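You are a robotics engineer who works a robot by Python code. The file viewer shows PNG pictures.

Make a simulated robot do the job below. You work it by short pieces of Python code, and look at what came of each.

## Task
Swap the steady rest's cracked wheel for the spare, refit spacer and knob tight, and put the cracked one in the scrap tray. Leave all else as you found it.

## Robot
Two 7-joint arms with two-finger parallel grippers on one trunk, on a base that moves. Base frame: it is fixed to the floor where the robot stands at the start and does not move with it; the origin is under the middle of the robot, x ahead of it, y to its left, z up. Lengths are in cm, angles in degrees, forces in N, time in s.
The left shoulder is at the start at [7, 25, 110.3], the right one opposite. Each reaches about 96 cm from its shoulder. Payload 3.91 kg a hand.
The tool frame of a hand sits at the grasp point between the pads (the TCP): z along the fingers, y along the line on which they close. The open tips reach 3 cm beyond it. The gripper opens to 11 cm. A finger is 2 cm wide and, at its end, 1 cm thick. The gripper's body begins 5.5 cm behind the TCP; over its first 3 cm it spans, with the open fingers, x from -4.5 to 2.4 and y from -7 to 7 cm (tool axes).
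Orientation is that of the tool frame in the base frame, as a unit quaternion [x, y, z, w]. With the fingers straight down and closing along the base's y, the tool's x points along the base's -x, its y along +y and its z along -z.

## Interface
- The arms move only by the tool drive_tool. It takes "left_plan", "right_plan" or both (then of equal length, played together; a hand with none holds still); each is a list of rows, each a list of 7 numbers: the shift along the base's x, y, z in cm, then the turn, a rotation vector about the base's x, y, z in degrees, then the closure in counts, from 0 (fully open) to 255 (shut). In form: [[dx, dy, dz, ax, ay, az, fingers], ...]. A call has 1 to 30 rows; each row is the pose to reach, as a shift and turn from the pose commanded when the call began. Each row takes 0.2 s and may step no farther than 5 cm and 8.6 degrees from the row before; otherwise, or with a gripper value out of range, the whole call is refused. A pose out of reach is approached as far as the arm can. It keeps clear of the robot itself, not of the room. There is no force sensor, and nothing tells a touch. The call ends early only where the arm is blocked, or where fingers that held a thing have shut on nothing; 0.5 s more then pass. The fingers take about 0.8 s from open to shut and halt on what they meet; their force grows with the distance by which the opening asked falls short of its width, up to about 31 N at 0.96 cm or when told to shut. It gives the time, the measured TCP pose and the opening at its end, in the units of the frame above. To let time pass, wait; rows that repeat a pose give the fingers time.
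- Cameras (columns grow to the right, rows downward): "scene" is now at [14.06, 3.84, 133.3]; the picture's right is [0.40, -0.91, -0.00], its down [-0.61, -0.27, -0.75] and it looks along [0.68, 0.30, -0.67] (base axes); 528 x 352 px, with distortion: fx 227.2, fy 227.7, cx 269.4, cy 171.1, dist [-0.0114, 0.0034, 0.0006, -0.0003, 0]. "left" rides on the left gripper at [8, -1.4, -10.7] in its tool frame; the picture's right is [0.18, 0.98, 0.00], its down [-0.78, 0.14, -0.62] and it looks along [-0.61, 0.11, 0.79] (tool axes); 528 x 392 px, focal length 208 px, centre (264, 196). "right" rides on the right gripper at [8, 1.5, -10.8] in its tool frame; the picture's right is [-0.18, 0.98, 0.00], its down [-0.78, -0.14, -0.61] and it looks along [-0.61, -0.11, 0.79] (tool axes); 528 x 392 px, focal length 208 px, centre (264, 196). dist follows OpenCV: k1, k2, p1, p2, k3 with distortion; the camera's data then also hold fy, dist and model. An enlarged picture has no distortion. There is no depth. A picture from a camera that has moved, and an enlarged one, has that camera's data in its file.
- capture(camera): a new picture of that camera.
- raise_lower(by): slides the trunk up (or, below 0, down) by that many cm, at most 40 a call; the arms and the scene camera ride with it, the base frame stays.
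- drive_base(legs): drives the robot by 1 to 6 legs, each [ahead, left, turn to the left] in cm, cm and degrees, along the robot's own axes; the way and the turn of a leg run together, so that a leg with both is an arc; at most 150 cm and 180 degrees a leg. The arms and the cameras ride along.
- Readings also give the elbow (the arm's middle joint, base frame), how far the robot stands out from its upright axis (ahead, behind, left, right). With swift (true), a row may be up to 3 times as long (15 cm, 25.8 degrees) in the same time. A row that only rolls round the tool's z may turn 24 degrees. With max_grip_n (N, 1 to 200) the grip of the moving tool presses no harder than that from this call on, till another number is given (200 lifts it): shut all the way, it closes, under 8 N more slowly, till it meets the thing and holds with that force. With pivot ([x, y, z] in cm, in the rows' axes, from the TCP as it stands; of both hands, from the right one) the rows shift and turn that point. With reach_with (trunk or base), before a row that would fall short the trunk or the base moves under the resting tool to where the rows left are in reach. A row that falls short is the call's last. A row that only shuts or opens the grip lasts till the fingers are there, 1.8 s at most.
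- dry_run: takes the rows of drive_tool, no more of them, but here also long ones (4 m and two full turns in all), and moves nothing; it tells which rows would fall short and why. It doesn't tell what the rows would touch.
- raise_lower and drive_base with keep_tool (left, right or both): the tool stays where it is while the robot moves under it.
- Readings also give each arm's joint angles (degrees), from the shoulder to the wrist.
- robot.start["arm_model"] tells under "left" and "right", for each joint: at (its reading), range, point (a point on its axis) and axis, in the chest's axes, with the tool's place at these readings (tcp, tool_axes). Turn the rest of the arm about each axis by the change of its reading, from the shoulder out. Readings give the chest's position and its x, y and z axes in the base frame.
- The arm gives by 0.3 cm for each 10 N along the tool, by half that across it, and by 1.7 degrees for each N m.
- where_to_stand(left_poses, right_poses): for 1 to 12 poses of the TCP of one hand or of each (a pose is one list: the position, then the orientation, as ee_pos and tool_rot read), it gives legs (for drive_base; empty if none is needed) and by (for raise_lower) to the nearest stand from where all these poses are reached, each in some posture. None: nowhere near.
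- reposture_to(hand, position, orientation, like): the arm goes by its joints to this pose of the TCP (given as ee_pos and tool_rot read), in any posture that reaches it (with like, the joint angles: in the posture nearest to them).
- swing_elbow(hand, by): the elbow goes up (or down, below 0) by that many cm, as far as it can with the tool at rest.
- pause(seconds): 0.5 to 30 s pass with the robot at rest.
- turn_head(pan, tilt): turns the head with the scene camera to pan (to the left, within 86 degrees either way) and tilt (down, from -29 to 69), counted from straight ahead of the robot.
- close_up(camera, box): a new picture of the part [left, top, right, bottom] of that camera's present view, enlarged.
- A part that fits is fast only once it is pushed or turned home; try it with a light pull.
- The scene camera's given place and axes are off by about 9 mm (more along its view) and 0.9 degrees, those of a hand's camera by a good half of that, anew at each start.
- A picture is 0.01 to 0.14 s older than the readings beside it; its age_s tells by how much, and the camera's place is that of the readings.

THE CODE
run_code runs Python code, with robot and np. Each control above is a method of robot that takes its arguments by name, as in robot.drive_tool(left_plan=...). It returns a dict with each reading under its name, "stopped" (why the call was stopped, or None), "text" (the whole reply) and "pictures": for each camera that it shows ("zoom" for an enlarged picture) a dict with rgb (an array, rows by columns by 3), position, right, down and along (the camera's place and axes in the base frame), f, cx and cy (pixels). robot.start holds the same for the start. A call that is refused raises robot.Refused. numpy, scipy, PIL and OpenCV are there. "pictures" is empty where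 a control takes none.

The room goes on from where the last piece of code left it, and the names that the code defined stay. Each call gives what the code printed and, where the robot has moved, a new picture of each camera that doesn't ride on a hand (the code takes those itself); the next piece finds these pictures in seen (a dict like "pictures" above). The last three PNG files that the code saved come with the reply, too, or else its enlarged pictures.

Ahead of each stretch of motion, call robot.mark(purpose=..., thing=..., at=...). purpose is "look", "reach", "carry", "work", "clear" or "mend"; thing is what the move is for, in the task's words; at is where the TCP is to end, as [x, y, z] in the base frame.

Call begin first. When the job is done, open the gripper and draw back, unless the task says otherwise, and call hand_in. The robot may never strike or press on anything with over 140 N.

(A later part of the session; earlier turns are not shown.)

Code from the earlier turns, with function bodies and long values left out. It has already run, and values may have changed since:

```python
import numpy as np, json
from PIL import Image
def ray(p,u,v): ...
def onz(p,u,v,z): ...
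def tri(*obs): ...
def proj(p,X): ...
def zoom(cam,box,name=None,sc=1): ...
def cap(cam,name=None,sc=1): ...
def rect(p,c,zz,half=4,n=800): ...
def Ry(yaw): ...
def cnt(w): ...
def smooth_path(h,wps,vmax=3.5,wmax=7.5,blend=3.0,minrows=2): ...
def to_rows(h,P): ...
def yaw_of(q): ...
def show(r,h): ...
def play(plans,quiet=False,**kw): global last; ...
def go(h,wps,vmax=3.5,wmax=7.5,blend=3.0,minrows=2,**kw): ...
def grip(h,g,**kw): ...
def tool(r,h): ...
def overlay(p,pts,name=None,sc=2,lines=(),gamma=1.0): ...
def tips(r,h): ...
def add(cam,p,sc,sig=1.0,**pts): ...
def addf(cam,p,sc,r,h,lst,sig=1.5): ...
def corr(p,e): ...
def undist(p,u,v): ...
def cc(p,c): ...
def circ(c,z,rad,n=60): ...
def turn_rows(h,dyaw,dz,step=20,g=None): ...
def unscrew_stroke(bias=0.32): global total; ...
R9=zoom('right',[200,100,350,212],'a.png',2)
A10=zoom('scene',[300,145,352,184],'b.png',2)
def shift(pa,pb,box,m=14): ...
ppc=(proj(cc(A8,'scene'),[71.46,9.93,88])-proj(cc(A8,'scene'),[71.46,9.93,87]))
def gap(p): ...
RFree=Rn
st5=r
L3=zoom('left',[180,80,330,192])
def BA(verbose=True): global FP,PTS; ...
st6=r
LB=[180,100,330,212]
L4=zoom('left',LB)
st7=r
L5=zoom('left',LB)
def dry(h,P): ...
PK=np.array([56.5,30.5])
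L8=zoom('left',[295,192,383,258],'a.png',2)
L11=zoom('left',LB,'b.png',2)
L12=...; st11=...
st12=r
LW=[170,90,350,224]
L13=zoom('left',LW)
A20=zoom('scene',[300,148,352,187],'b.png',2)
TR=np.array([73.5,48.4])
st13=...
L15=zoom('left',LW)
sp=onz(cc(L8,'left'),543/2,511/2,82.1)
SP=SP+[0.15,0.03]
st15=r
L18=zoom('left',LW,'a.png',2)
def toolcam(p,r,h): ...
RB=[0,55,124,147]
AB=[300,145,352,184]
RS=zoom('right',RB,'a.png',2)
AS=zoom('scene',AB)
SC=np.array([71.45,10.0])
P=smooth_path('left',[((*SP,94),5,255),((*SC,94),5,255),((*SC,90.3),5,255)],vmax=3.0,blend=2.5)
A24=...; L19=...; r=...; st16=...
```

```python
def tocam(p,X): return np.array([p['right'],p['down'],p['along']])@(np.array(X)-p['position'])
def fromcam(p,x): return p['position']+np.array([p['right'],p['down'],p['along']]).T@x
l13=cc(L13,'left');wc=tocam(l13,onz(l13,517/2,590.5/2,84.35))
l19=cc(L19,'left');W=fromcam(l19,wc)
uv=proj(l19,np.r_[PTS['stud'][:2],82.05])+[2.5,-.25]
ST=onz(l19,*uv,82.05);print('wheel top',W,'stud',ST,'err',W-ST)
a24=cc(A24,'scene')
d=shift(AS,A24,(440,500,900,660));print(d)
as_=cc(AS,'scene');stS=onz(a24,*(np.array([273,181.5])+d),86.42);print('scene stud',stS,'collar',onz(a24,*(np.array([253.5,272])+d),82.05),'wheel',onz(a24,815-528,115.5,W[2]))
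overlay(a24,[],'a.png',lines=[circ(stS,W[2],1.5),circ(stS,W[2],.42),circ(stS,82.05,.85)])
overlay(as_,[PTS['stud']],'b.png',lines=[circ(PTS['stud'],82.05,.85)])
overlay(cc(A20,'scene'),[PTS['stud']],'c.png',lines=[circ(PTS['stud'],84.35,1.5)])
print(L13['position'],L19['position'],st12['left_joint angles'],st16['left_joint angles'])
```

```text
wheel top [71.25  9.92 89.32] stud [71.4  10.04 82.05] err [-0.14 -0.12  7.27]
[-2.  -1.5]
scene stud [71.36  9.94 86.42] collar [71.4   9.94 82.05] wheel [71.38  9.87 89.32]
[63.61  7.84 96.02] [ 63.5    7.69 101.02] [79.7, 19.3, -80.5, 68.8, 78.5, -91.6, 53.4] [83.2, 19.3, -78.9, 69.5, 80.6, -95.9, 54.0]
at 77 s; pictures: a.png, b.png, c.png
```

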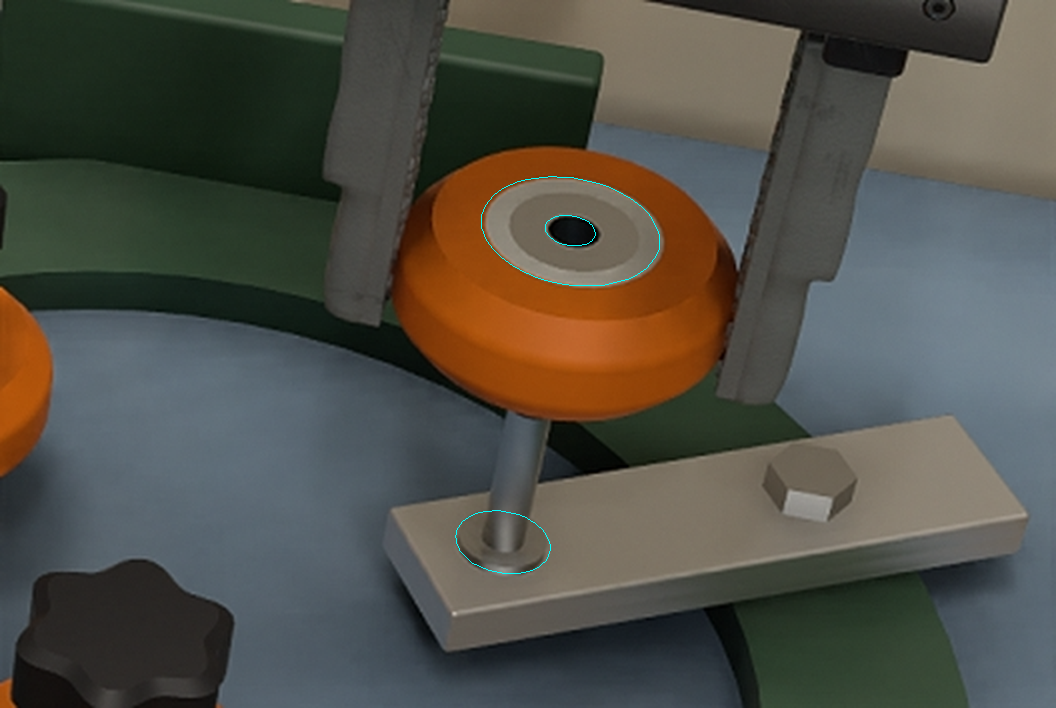

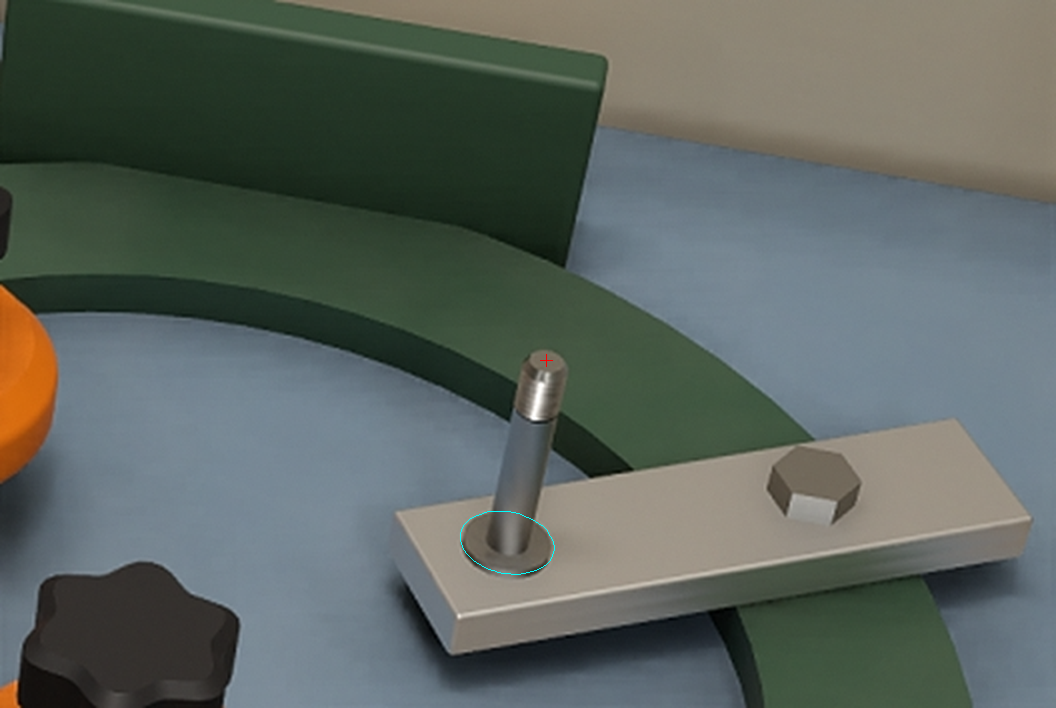

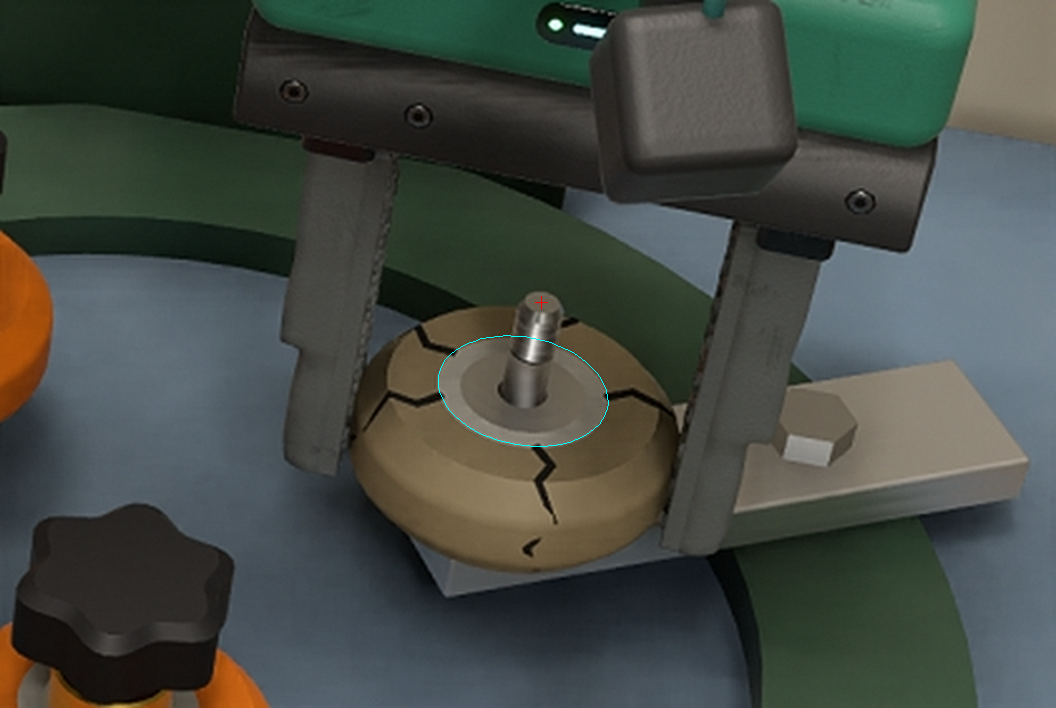

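```python
SC=np.array([71.55,10.09])
r=play({'left':[np.r_[SC,zz,5,255] for zz in (90.0,89.7,89.4,89.15)]});st17=r
L20=zoom('left',LW)
overlay(cc(L20,'left'),[PTS['boltR'],PTS['armRin'],np.r_[PTS['armRin'][:2],81.85]],'a.png',gamma=.8,lines=[circ(PTS['stud'],82.05,.8)])
W=fromcam(cc(L20,'left'),wc);print(W,L20['position'])
A25=zoom('scene',AB)
overlay(cc(A25,'scene'),[],'b.png',lines=[circ(PTS['stud'],W[2],1.5),circ(PTS['stud'],82.05,.85)])
```

```text
left t 77.6 stopped None pos [71.51, 10.01, 89.25] cmd [71.55 10.09 89.15] yaw 4.9 cmdyaw 5.0 tilt [-0.    0.11] w 5.6 j [82.4, 19.4, -79.1, 69.3, 80.0, -95.1, 53.7]
[71.39 10.08 88.27] [63.63  7.86 99.96]
at 78 s; pictures: scene, a.png, b.png
```

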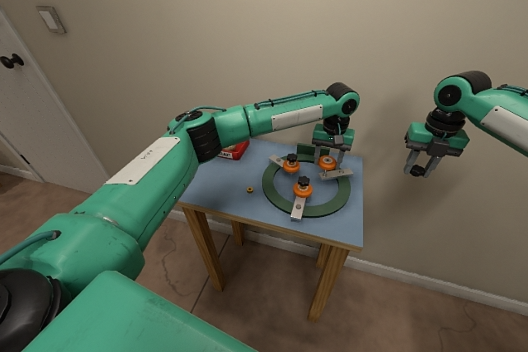

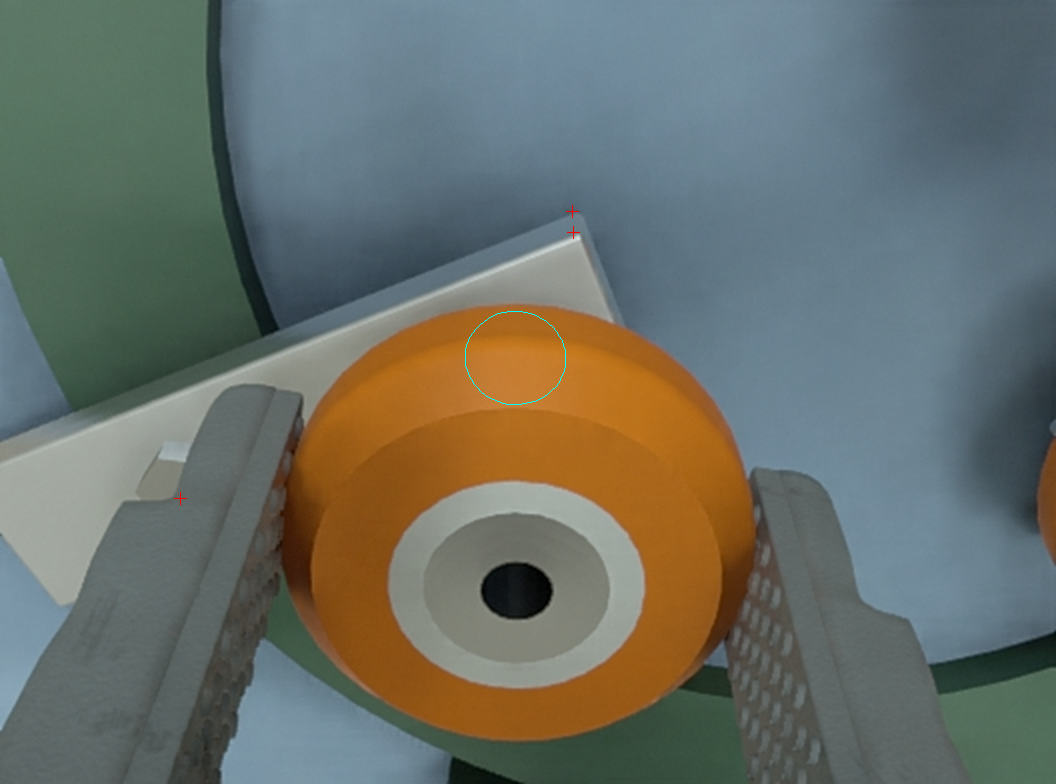

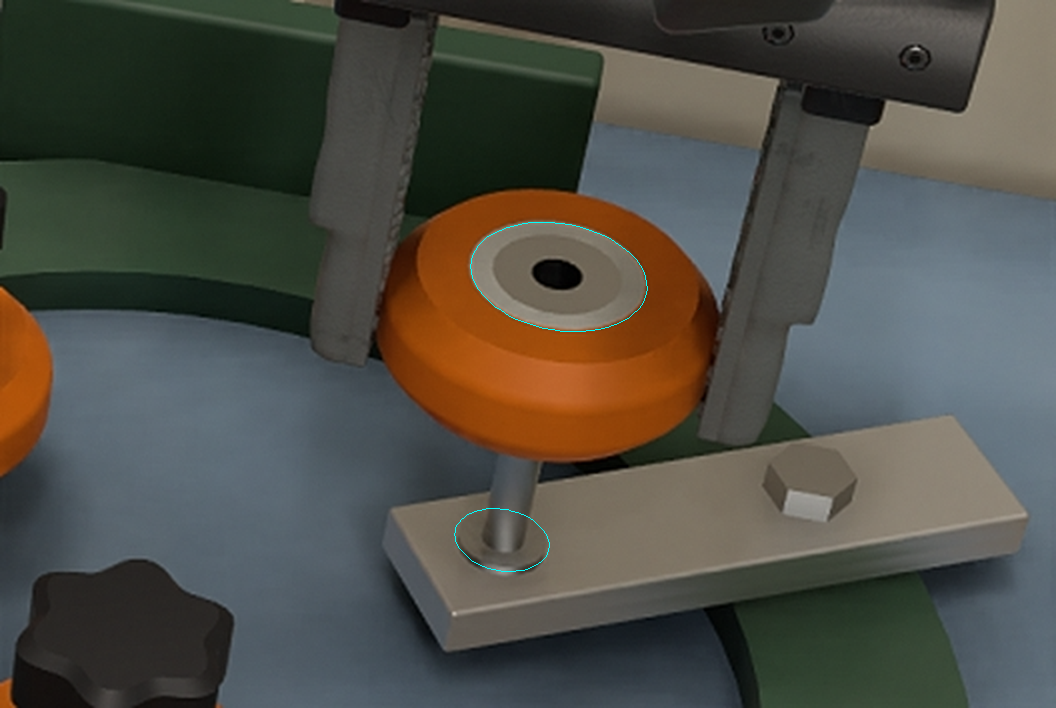

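```python
SC=np.array([71.51,10.05])
r=play({'left':[np.r_[SC,zz,5,255] for zz in (88.8,88.3,87.7,87.1,86.5,85.9,85.5,85.2,85.0)]});st18=r
L21=zoom('left',LW,'a.png',2);print(L21['position'],L13['position'])
A26=zoom('scene',[300,148,352,187])
overlay(cc(A26,'scene'),[PTS['stud']],'b.png',lines=[circ(PTS['stud'],84.35,1.5)])
```

```text
left t 79.5 stopped None pos [71.43, 10.01, 85.24] cmd [71.51 10.05 85.  ] yaw 4.9 cmdyaw 5.0 tilt [0.11 0.  ] w 5.6 j [79.8, 19.3, -80.8, 68.7, 78.6, -91.6, 53.3]
[63.64  7.83 95.94] [63.61  7.84 96.02]
at 80 s; pictures: scene, a.png, b.png
```

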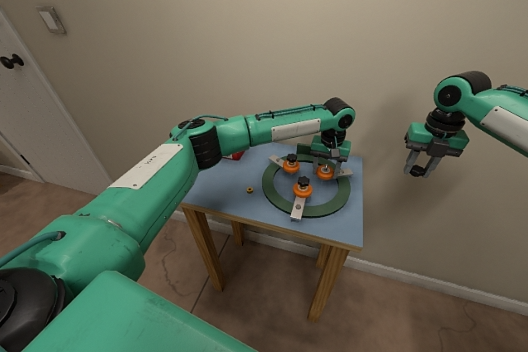

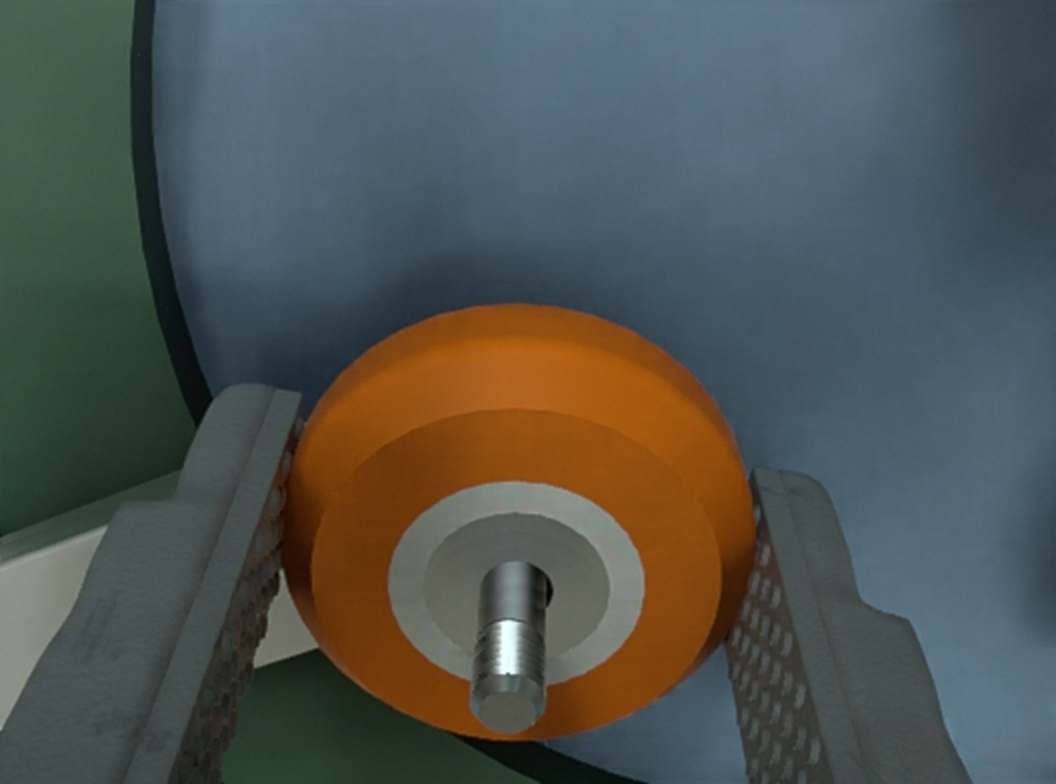

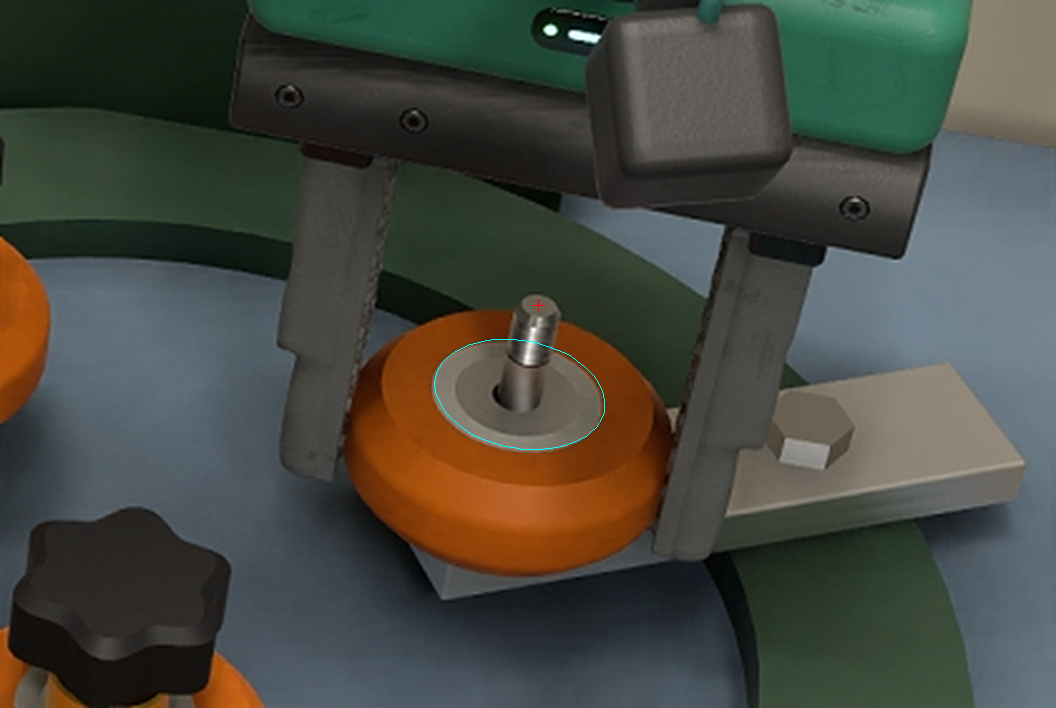

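```python
robot.mark(purpose='clear',thing='spare wheel',at=[71.5,10.0,93])
r=play({'left':[np.r_[71.5,10.0,85.2,5,cnt(7.4)]]})
P=smooth_path('left',[((71.5,10.0,93),5,cnt(7.4)),((*PK,93),5,cnt(4.5)),((*PK,82.95),5,cnt(3.4))],vmax=3.0,blend=2.5)
if dry('left',P):
    robot.mark(purpose='reach',thing='spacer',at=[56.5,30.5,83.0])
    r=play({'left':P});st19=r
    L22=zoom('left',LB,'a.png',2);print(L22['position'],L11['position'])
    A27=zoom('scene',[306,155,346,185],'b.png',2)
```

```text
left t 80.2 stopped None pos [71.36, 10.06, 85.28] cmd [71.5 10.  85.2] yaw 4.9 cmdyaw 5.0 tilt [0. 0.] w 7.42 j [79.7, 19.4, -80.7, 68.9, 78.6, -91.7, 53.4]
16 every row is in reach
left t 83.8 stopped None pos [56.37, 30.52, 83.1] cmd [56.5  30.5  82.95] yaw 4.8 cmdyaw 5.0 tilt [0.11 0.12] w 3.36 j [72.2, 55.8, -79.0, 105.4, 79.1, -88.7, 53.6]
[48.53 28.41 93.56] [48.69 28.22 93.82]
at 84 s; pictures: scene, a.png, b.png
```

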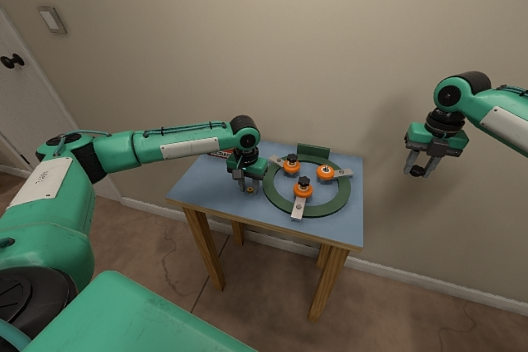

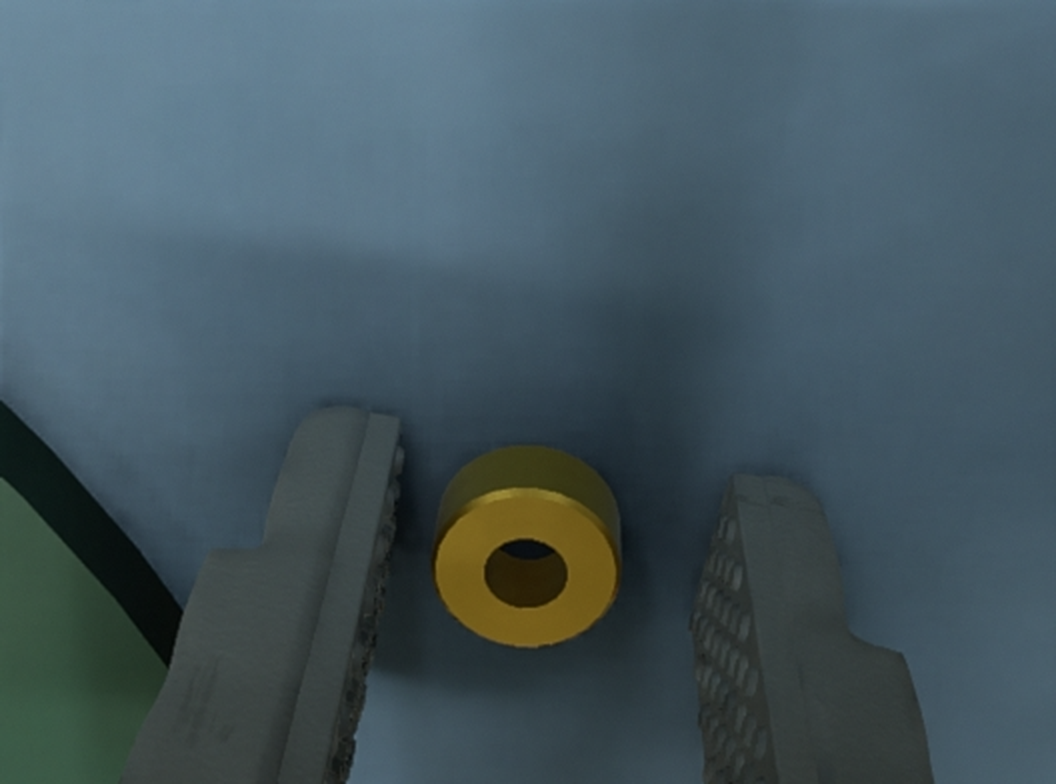

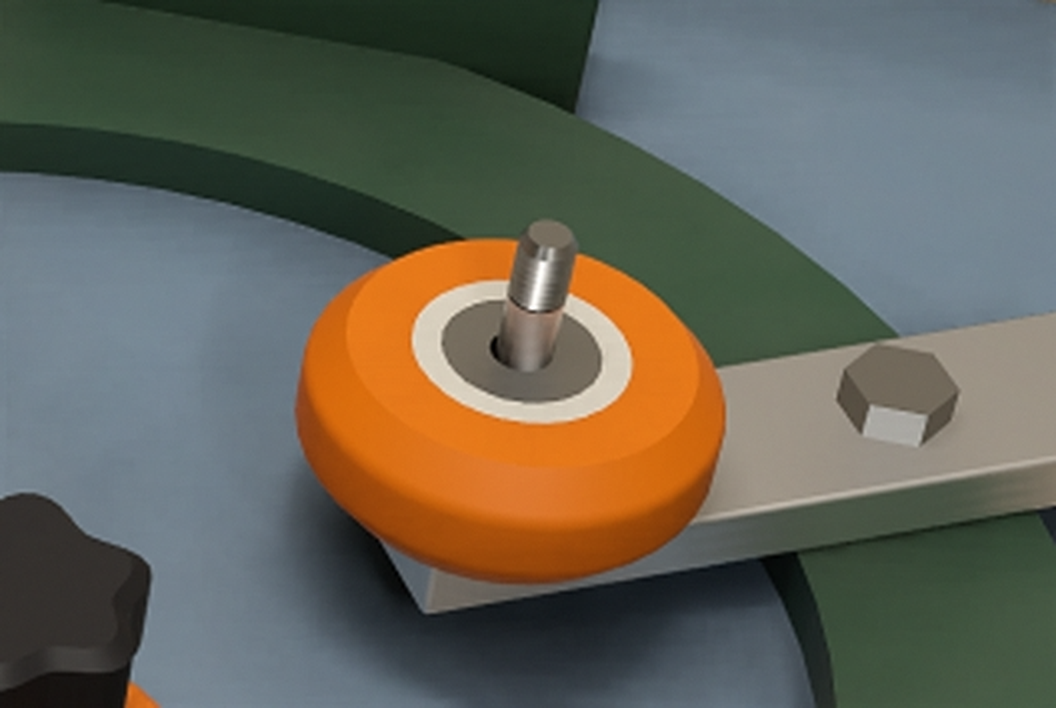

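```python
PK2=PK+[0.05,-0.2]
r=play({'left':[np.r_[PK2,82.95,5,255]]},max_grip_n=20)
L23=zoom('left',LB,'c.png',2)
SC=np.array([71.53,10.05])
P=smooth_path('left',[((*PK2,93.5),5,255),((*SC,93.5),5,255),((*SC,90.2),5,255)],vmax=3.0,blend=2.5)
if abs(r['left_width']-1.9)<.15 and dry('left',P):
    robot.mark(purpose='carry',thing='spacer onto the stud',at=[71.45,10.0,87.55])
    r=play({'left':P});st20=r
    L24=zoom('left',LB)
    l5=cc(L5,'left');sc_=tocam(l5,onz(l5,551/2,573/2,85.35))
    W=fromcam(cc(L24,'left'),sc_);print('spacer top',W)
    overlay(cc(L24,'left'),[PTS['boltR']],'a.png',gamma=.8,lines=[circ(W,84.35,1.5),circ(W,84.35,.4)])
    A28=zoom('scene',AB)
    overlay(cc(A28,'scene'),[PTS['boltR']],'b.png',lines=[circ(PTS['stud'],W[2],1.0),circ(PTS['stud'],84.35,.4)])
```

```text
left t 84.8 stopped None pos [56.47, 30.29, 82.98] cmd [56.55 30.3  82.95] yaw 4.8 cmdyaw 5.0 tilt [0.11 0.  ] w 1.88 j [72.2, 55.5, -79.0, 105.3, 79.2, -88.9, 53.7]
15 every row is in reach
left t 88.3 stopped None pos [71.34, 9.97, 90.05] cmd [71.53 10.05 90.2 ] yaw 4.8 cmdyaw 5.0 tilt [0.11 0.  ] w 1.88 j [82.8, 19.5, -78.6, 69.6, 80.3, -95.8, 53.7]
spacer top [71.13 10.02 88.  ]
at 88 s; pictures: scene, c.png, a.png, b.png
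```

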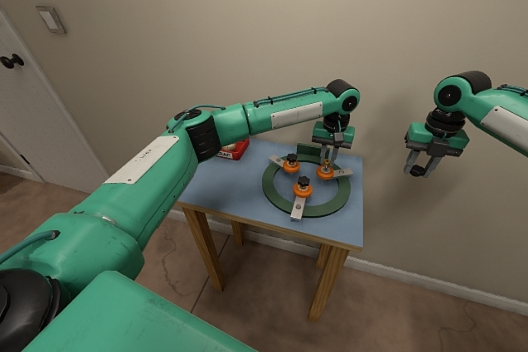

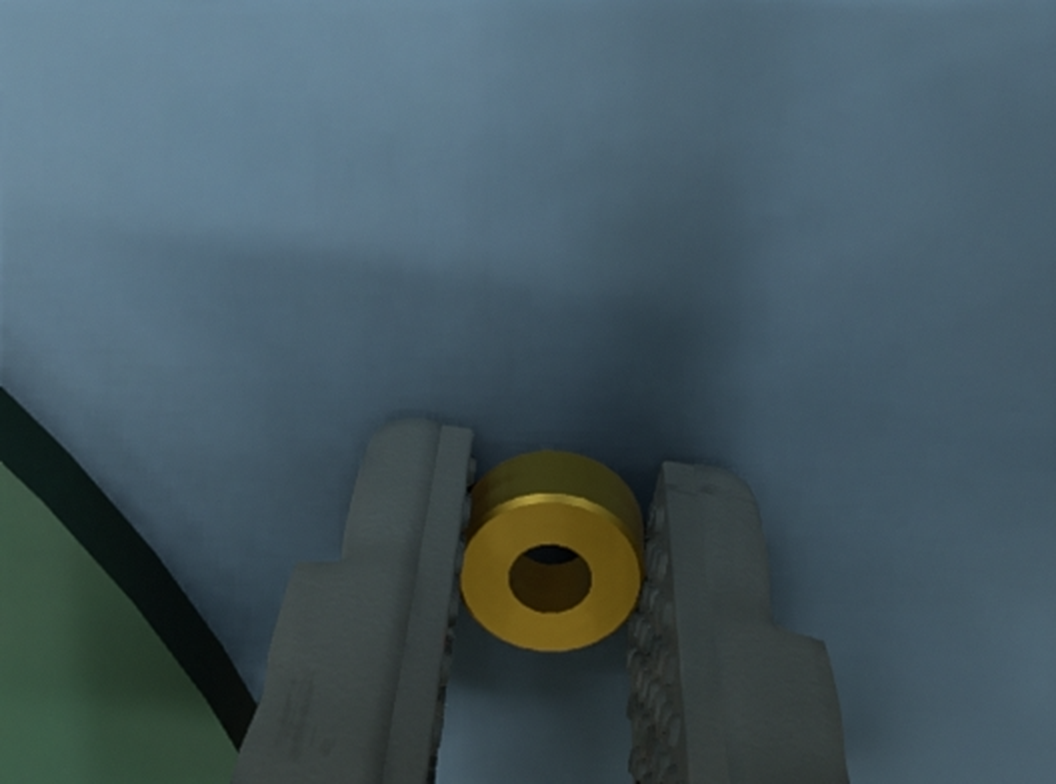

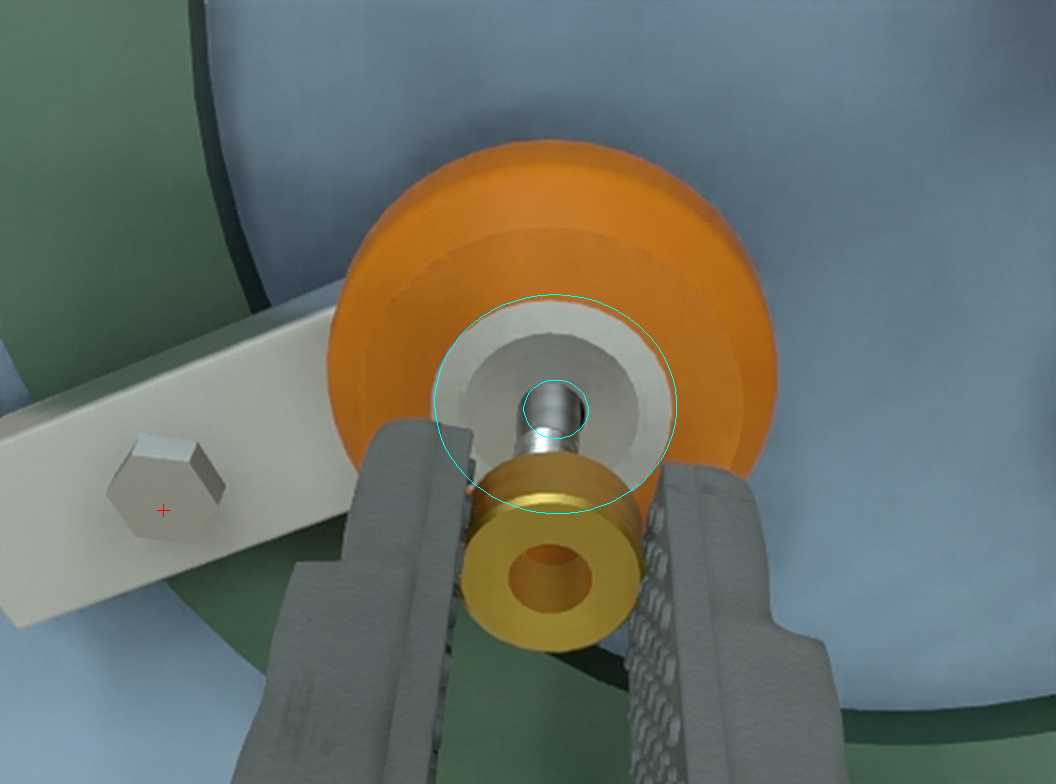

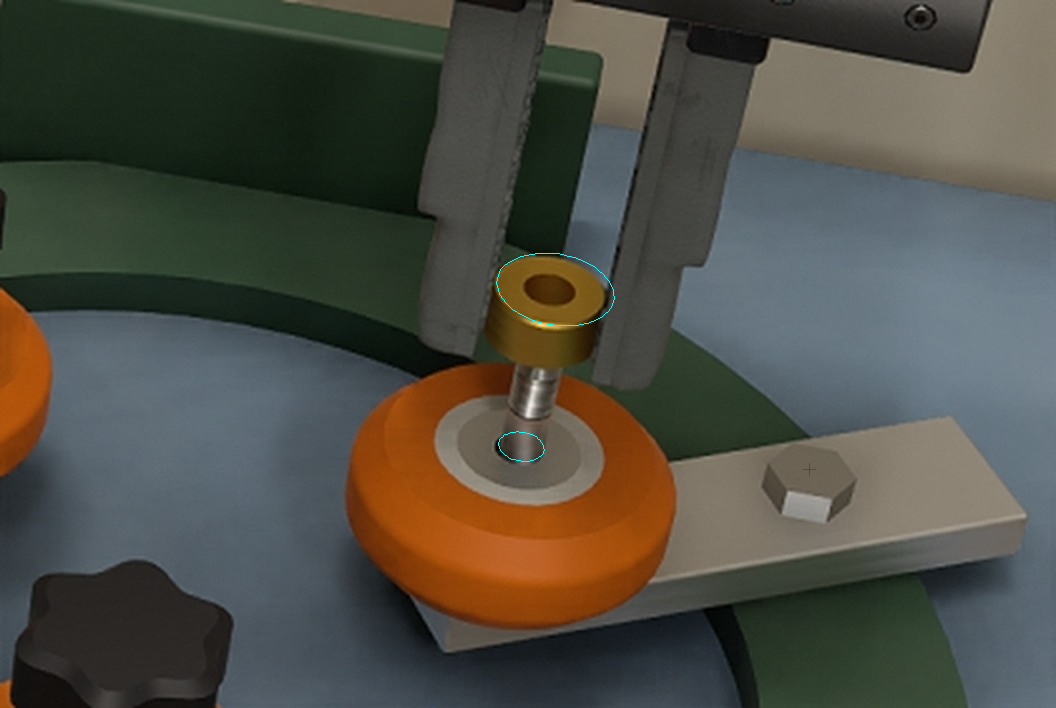

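```python
SC=np.array([71.54,9.95])
r=play({'left':[np.r_[SC,zz,5,255] for zz in (89.95,89.65,89.35,89.1)]});st21=r
L25=zoom('left',LB)
sc_=tocam(l5,onz(l5,550/2,578.5/2,85.35))
W=fromcam(cc(L25,'left'),sc_);print('spacer top',W)
overlay(cc(L25,'left'),[PTS['boltR']],'a.png',gamma=.8,lines=[circ(W,84.35,1.5),circ(W,84.35,.4)])
A29=zoom('scene',AB)
overlay(cc(A29,'scene'),[PTS['boltR']],'b.png',lines=[circ(PTS['stud'],W[2],1.0),circ(PTS['stud'],84.35,.4)])
```

```text
left t 89.3 stopped None pos [71.43, 9.92, 88.83] cmd [71.54  9.95 89.1 ] yaw 4.8 cmdyaw 5.0 tilt [0.11 0.  ] w 1.88 j [82.0, 19.2, -78.9, 69.2, 79.7, -95.0, 53.6]
spacer top [71.46  9.96 86.83]
at 89 s; pictures: scene, a.png, b.png
```

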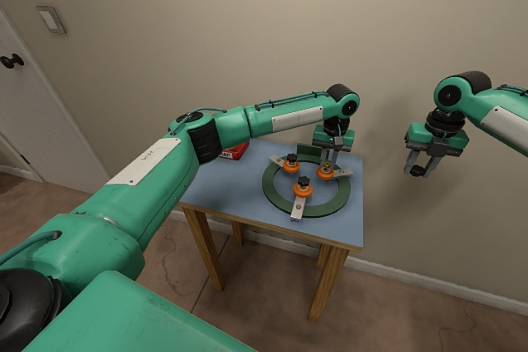

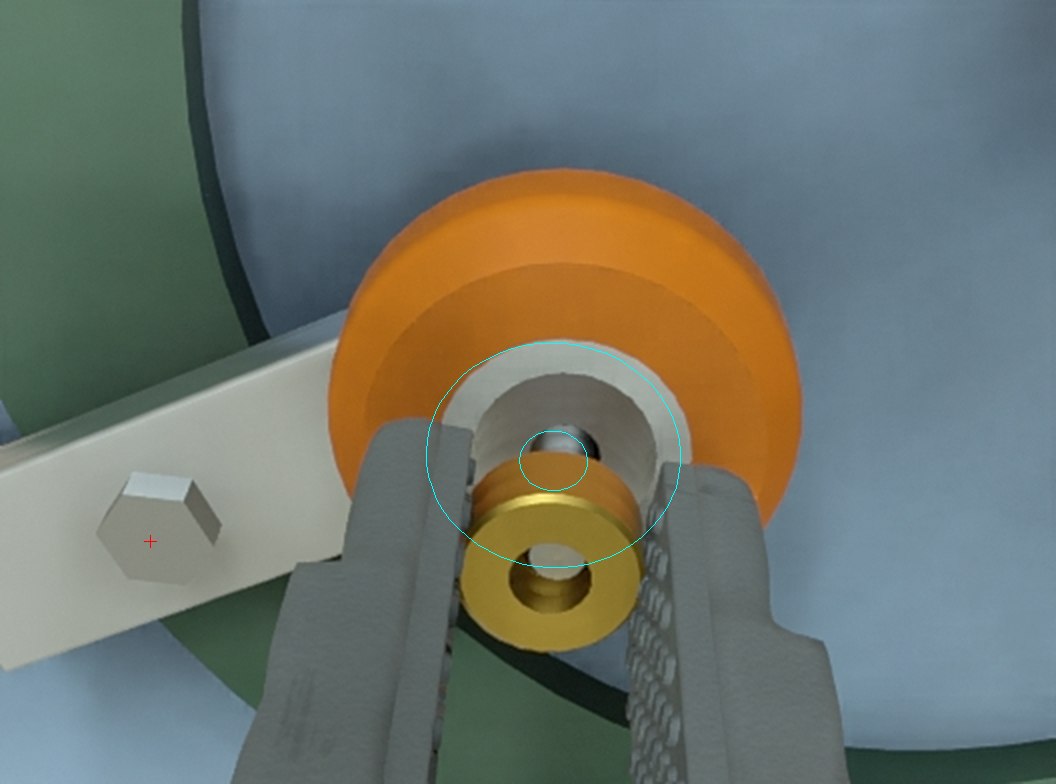

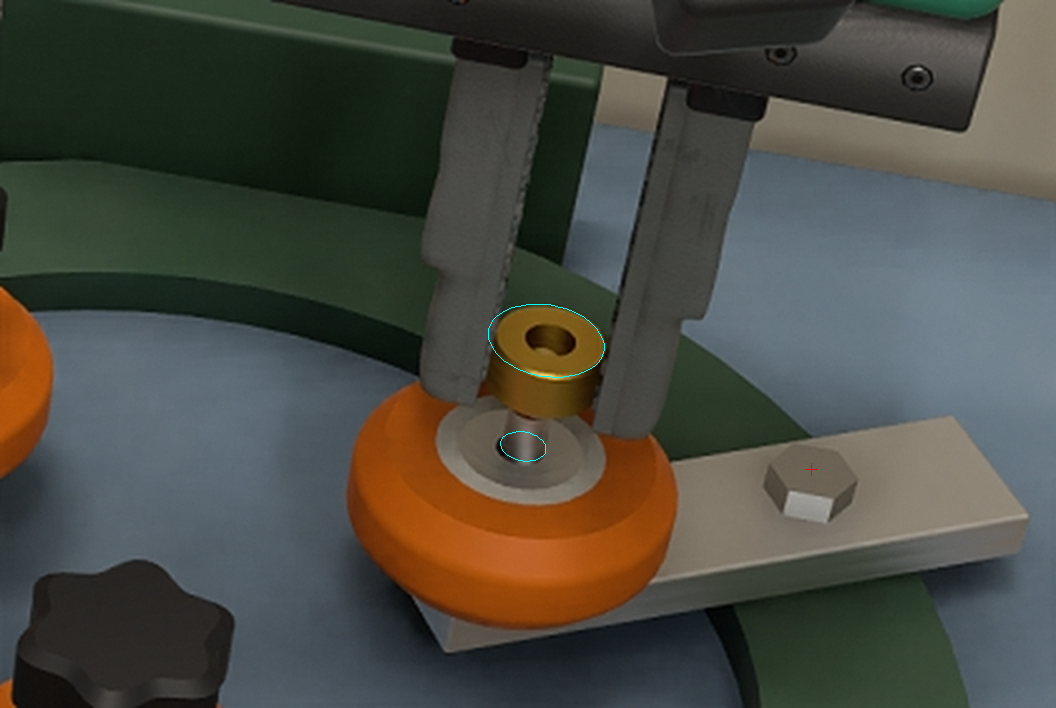

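```python
SC=np.array([71.52,9.99])
r=play({'left':[np.r_[SC,zz,5,255] for zz in (88.7,88.2,87.8,87.5,87.4)]});st22=r
L26=zoom('left',LB,'a.png',2)
if r['left_ee_pos'][2]<87.85:
    robot.mark(purpose='clear',thing='spacer',at=[55,34,97])
    r=play({'left':[np.r_[SC,87.5,5,cnt(3.6)]]})
    r=go('left',[((*SC,94),5,cnt(6)),((55,34,97),5,0)],vmax=3.5,blend=2.5)
    A30=zoom('scene',[306,155,346,185],'b.png',2)
    print(r['right_ee_pos'],r['right_width'],r['right_joint angles'])
    R13=zoom('right',[200,100,350,212],'c.png',2)
```

```text
left t 90.6 stopped None pos [71.31, 9.8, 87.41] cmd [71.52  9.99 87.4 ] yaw 4.8 cmdyaw 5.0 tilt [0.23 0.01] w 1.88 j [81.4, 19.4, -80.4, 69.3, 79.7, -93.2, 53.7]
left t 91.1 stopped None pos [71.27, 9.84, 87.41] cmd [71.52  9.99 87.5 ] yaw 5.4 cmdyaw 5.0 tilt [0. 0.] w 3.57 j [81.4, 19.4, -80.3, 69.3, 79.8, -93.2, 54.2]
left t 94.5 stopped None pos [54.98, 34.3, 96.97] cmd [55. 34. 97.] yaw 4.9 cmdyaw 5.0 tilt [ 0.23 -0.1 ] w 10.8 j [83.1, 60.8, -72.2, 107.7, 90.1, -102.0, 51.4]
[68.88, -12.95, 96.33] 3.4 [89.8, 25.4, -81.6, 77.0, 87.7, -98.0, -133.9]
at 95 s; pictures: scene, a.png, b.png, c.png
```

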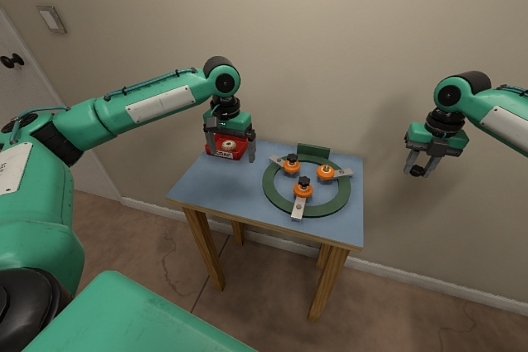

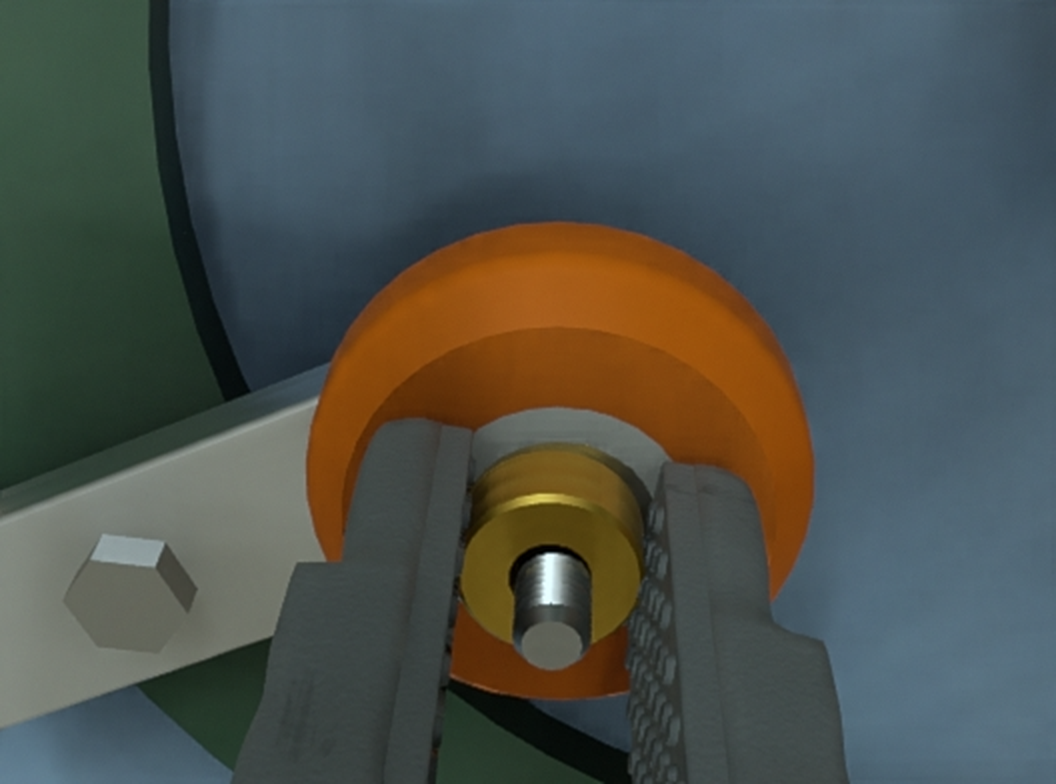

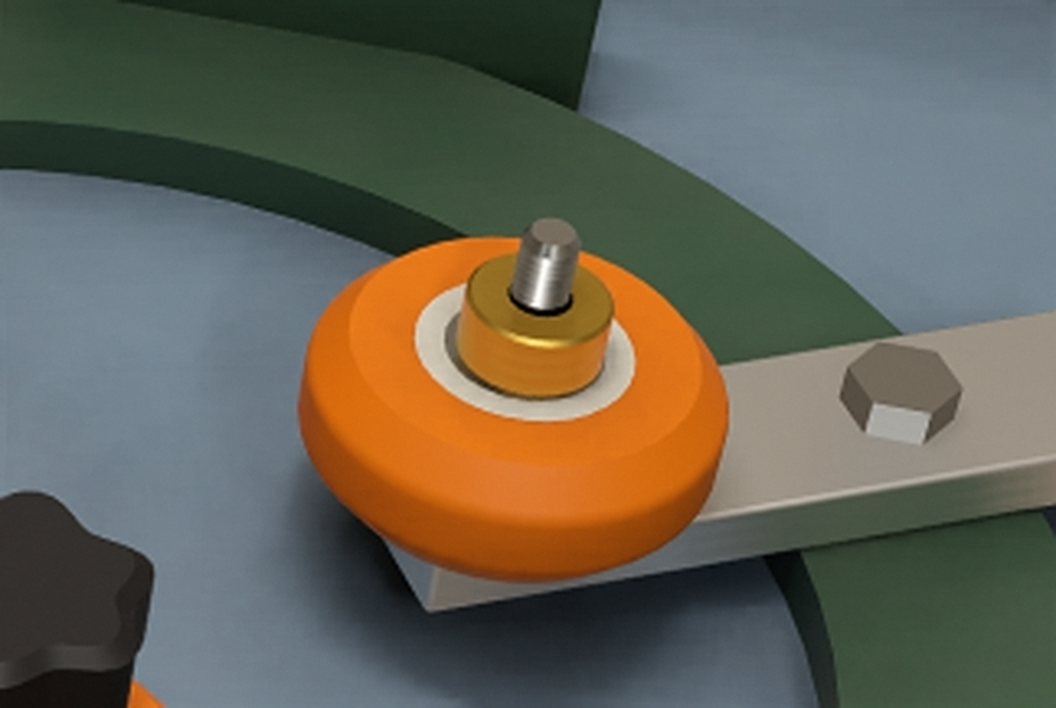

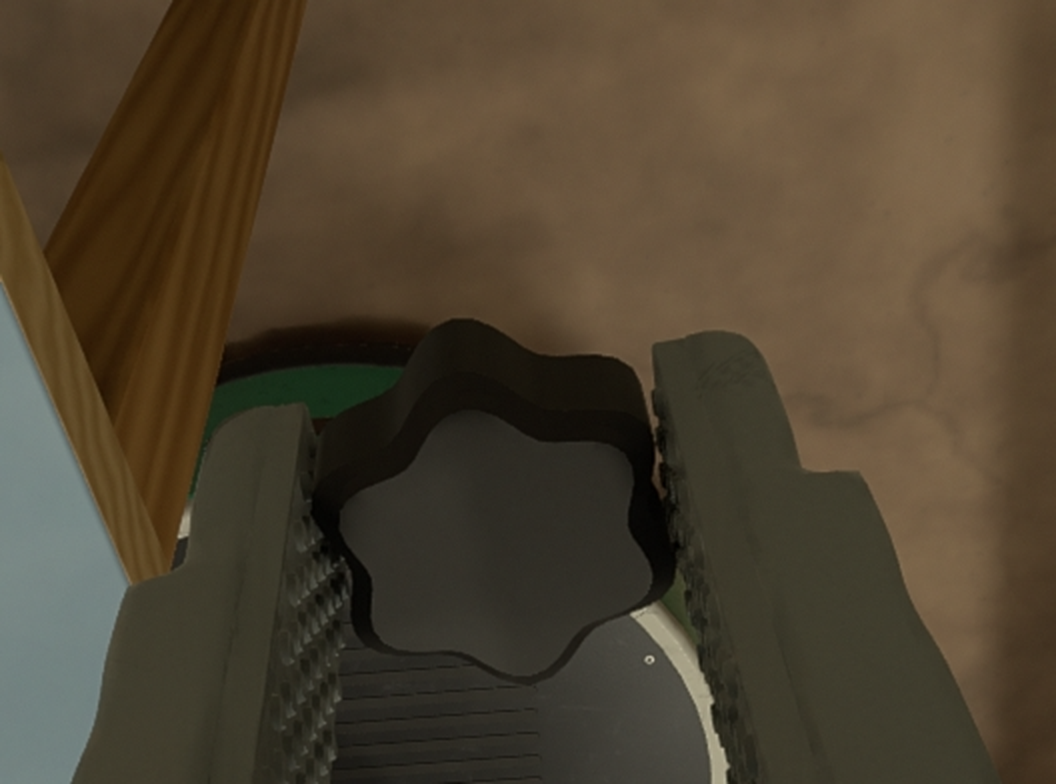

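```python
KC=np.array([71.55,9.98])
P=smooth_path('right',[((*KC,94.5),185.2,255),((*KC,90.25),185.2,255)],vmax=3.0,blend=2.5)
if dry('right',P):
    robot.mark(purpose='carry',thing='knob onto the stud',at=[71.5,9.98,89.1])
    r=play({'right':P});st23=r
    RK=[200,100,350,212]
    R14=zoom('right',RK)
    rf=cc(R9,'right');kc=tocam(rf,np.r_[PTS['stud'][:2],85.35+0.31])
    # knob axis from its own top face in the picture
    kt=onz(rf,499/2,541/2,87.42+.31);print('knob top in R9',kt)
    kc=tocam(rf,kt-[0,0,2.07])
    W=fromcam(cc(R14,'right'),kc);print('knob bottom',W)
    overlay(cc(R14,'right'),[],'a.png',gamma=.7,lines=[circ(W,84.35,1.5),circ(W,85.35,1.0),circ(W,85.35,.4)])
    W0=fromcam(cc(RFree,'right'),kc);print('ref',W0)
    overlay(cc(RFree,'right'),[],'b.png',gamma=.7,lines=[circ(W0,84.35,1.5),circ(W0,85.35,1.0),circ(W0,85.35,.4)])
    A31=zoom('scene',AB,'c.png',2)
    dk=shift(A10,A31,(500,235,640,400),m=30);db=shift(A10,A31,(750,400,1040,600),m=25);print(dk-db,ppc,(dk-db)-ppc*(dk-db)[1]/ppc[1])
```

```text
11 every row is in reach
right t 97.1 stopped None pos [71.52, 9.92, 90.4] cmd [71.55  9.98 90.25] yaw -174.6 cmdyaw 185.2 tilt [ 0.01 -0.11] w 3.4 j [87.4, -7.2, -84.8, 44.5, 84.0, -91.9, -133.8]
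knob top in R9 [71.54  9.99 87.73]
knob bottom [71.46  9.88 87.06]
ref [71.48 10.04 86.24]
[  7.5 -31. ] [  4.82 -22.04] [0.72 0.  ]
at 97 s; pictures: scene, a.png, b.png, c.png
```

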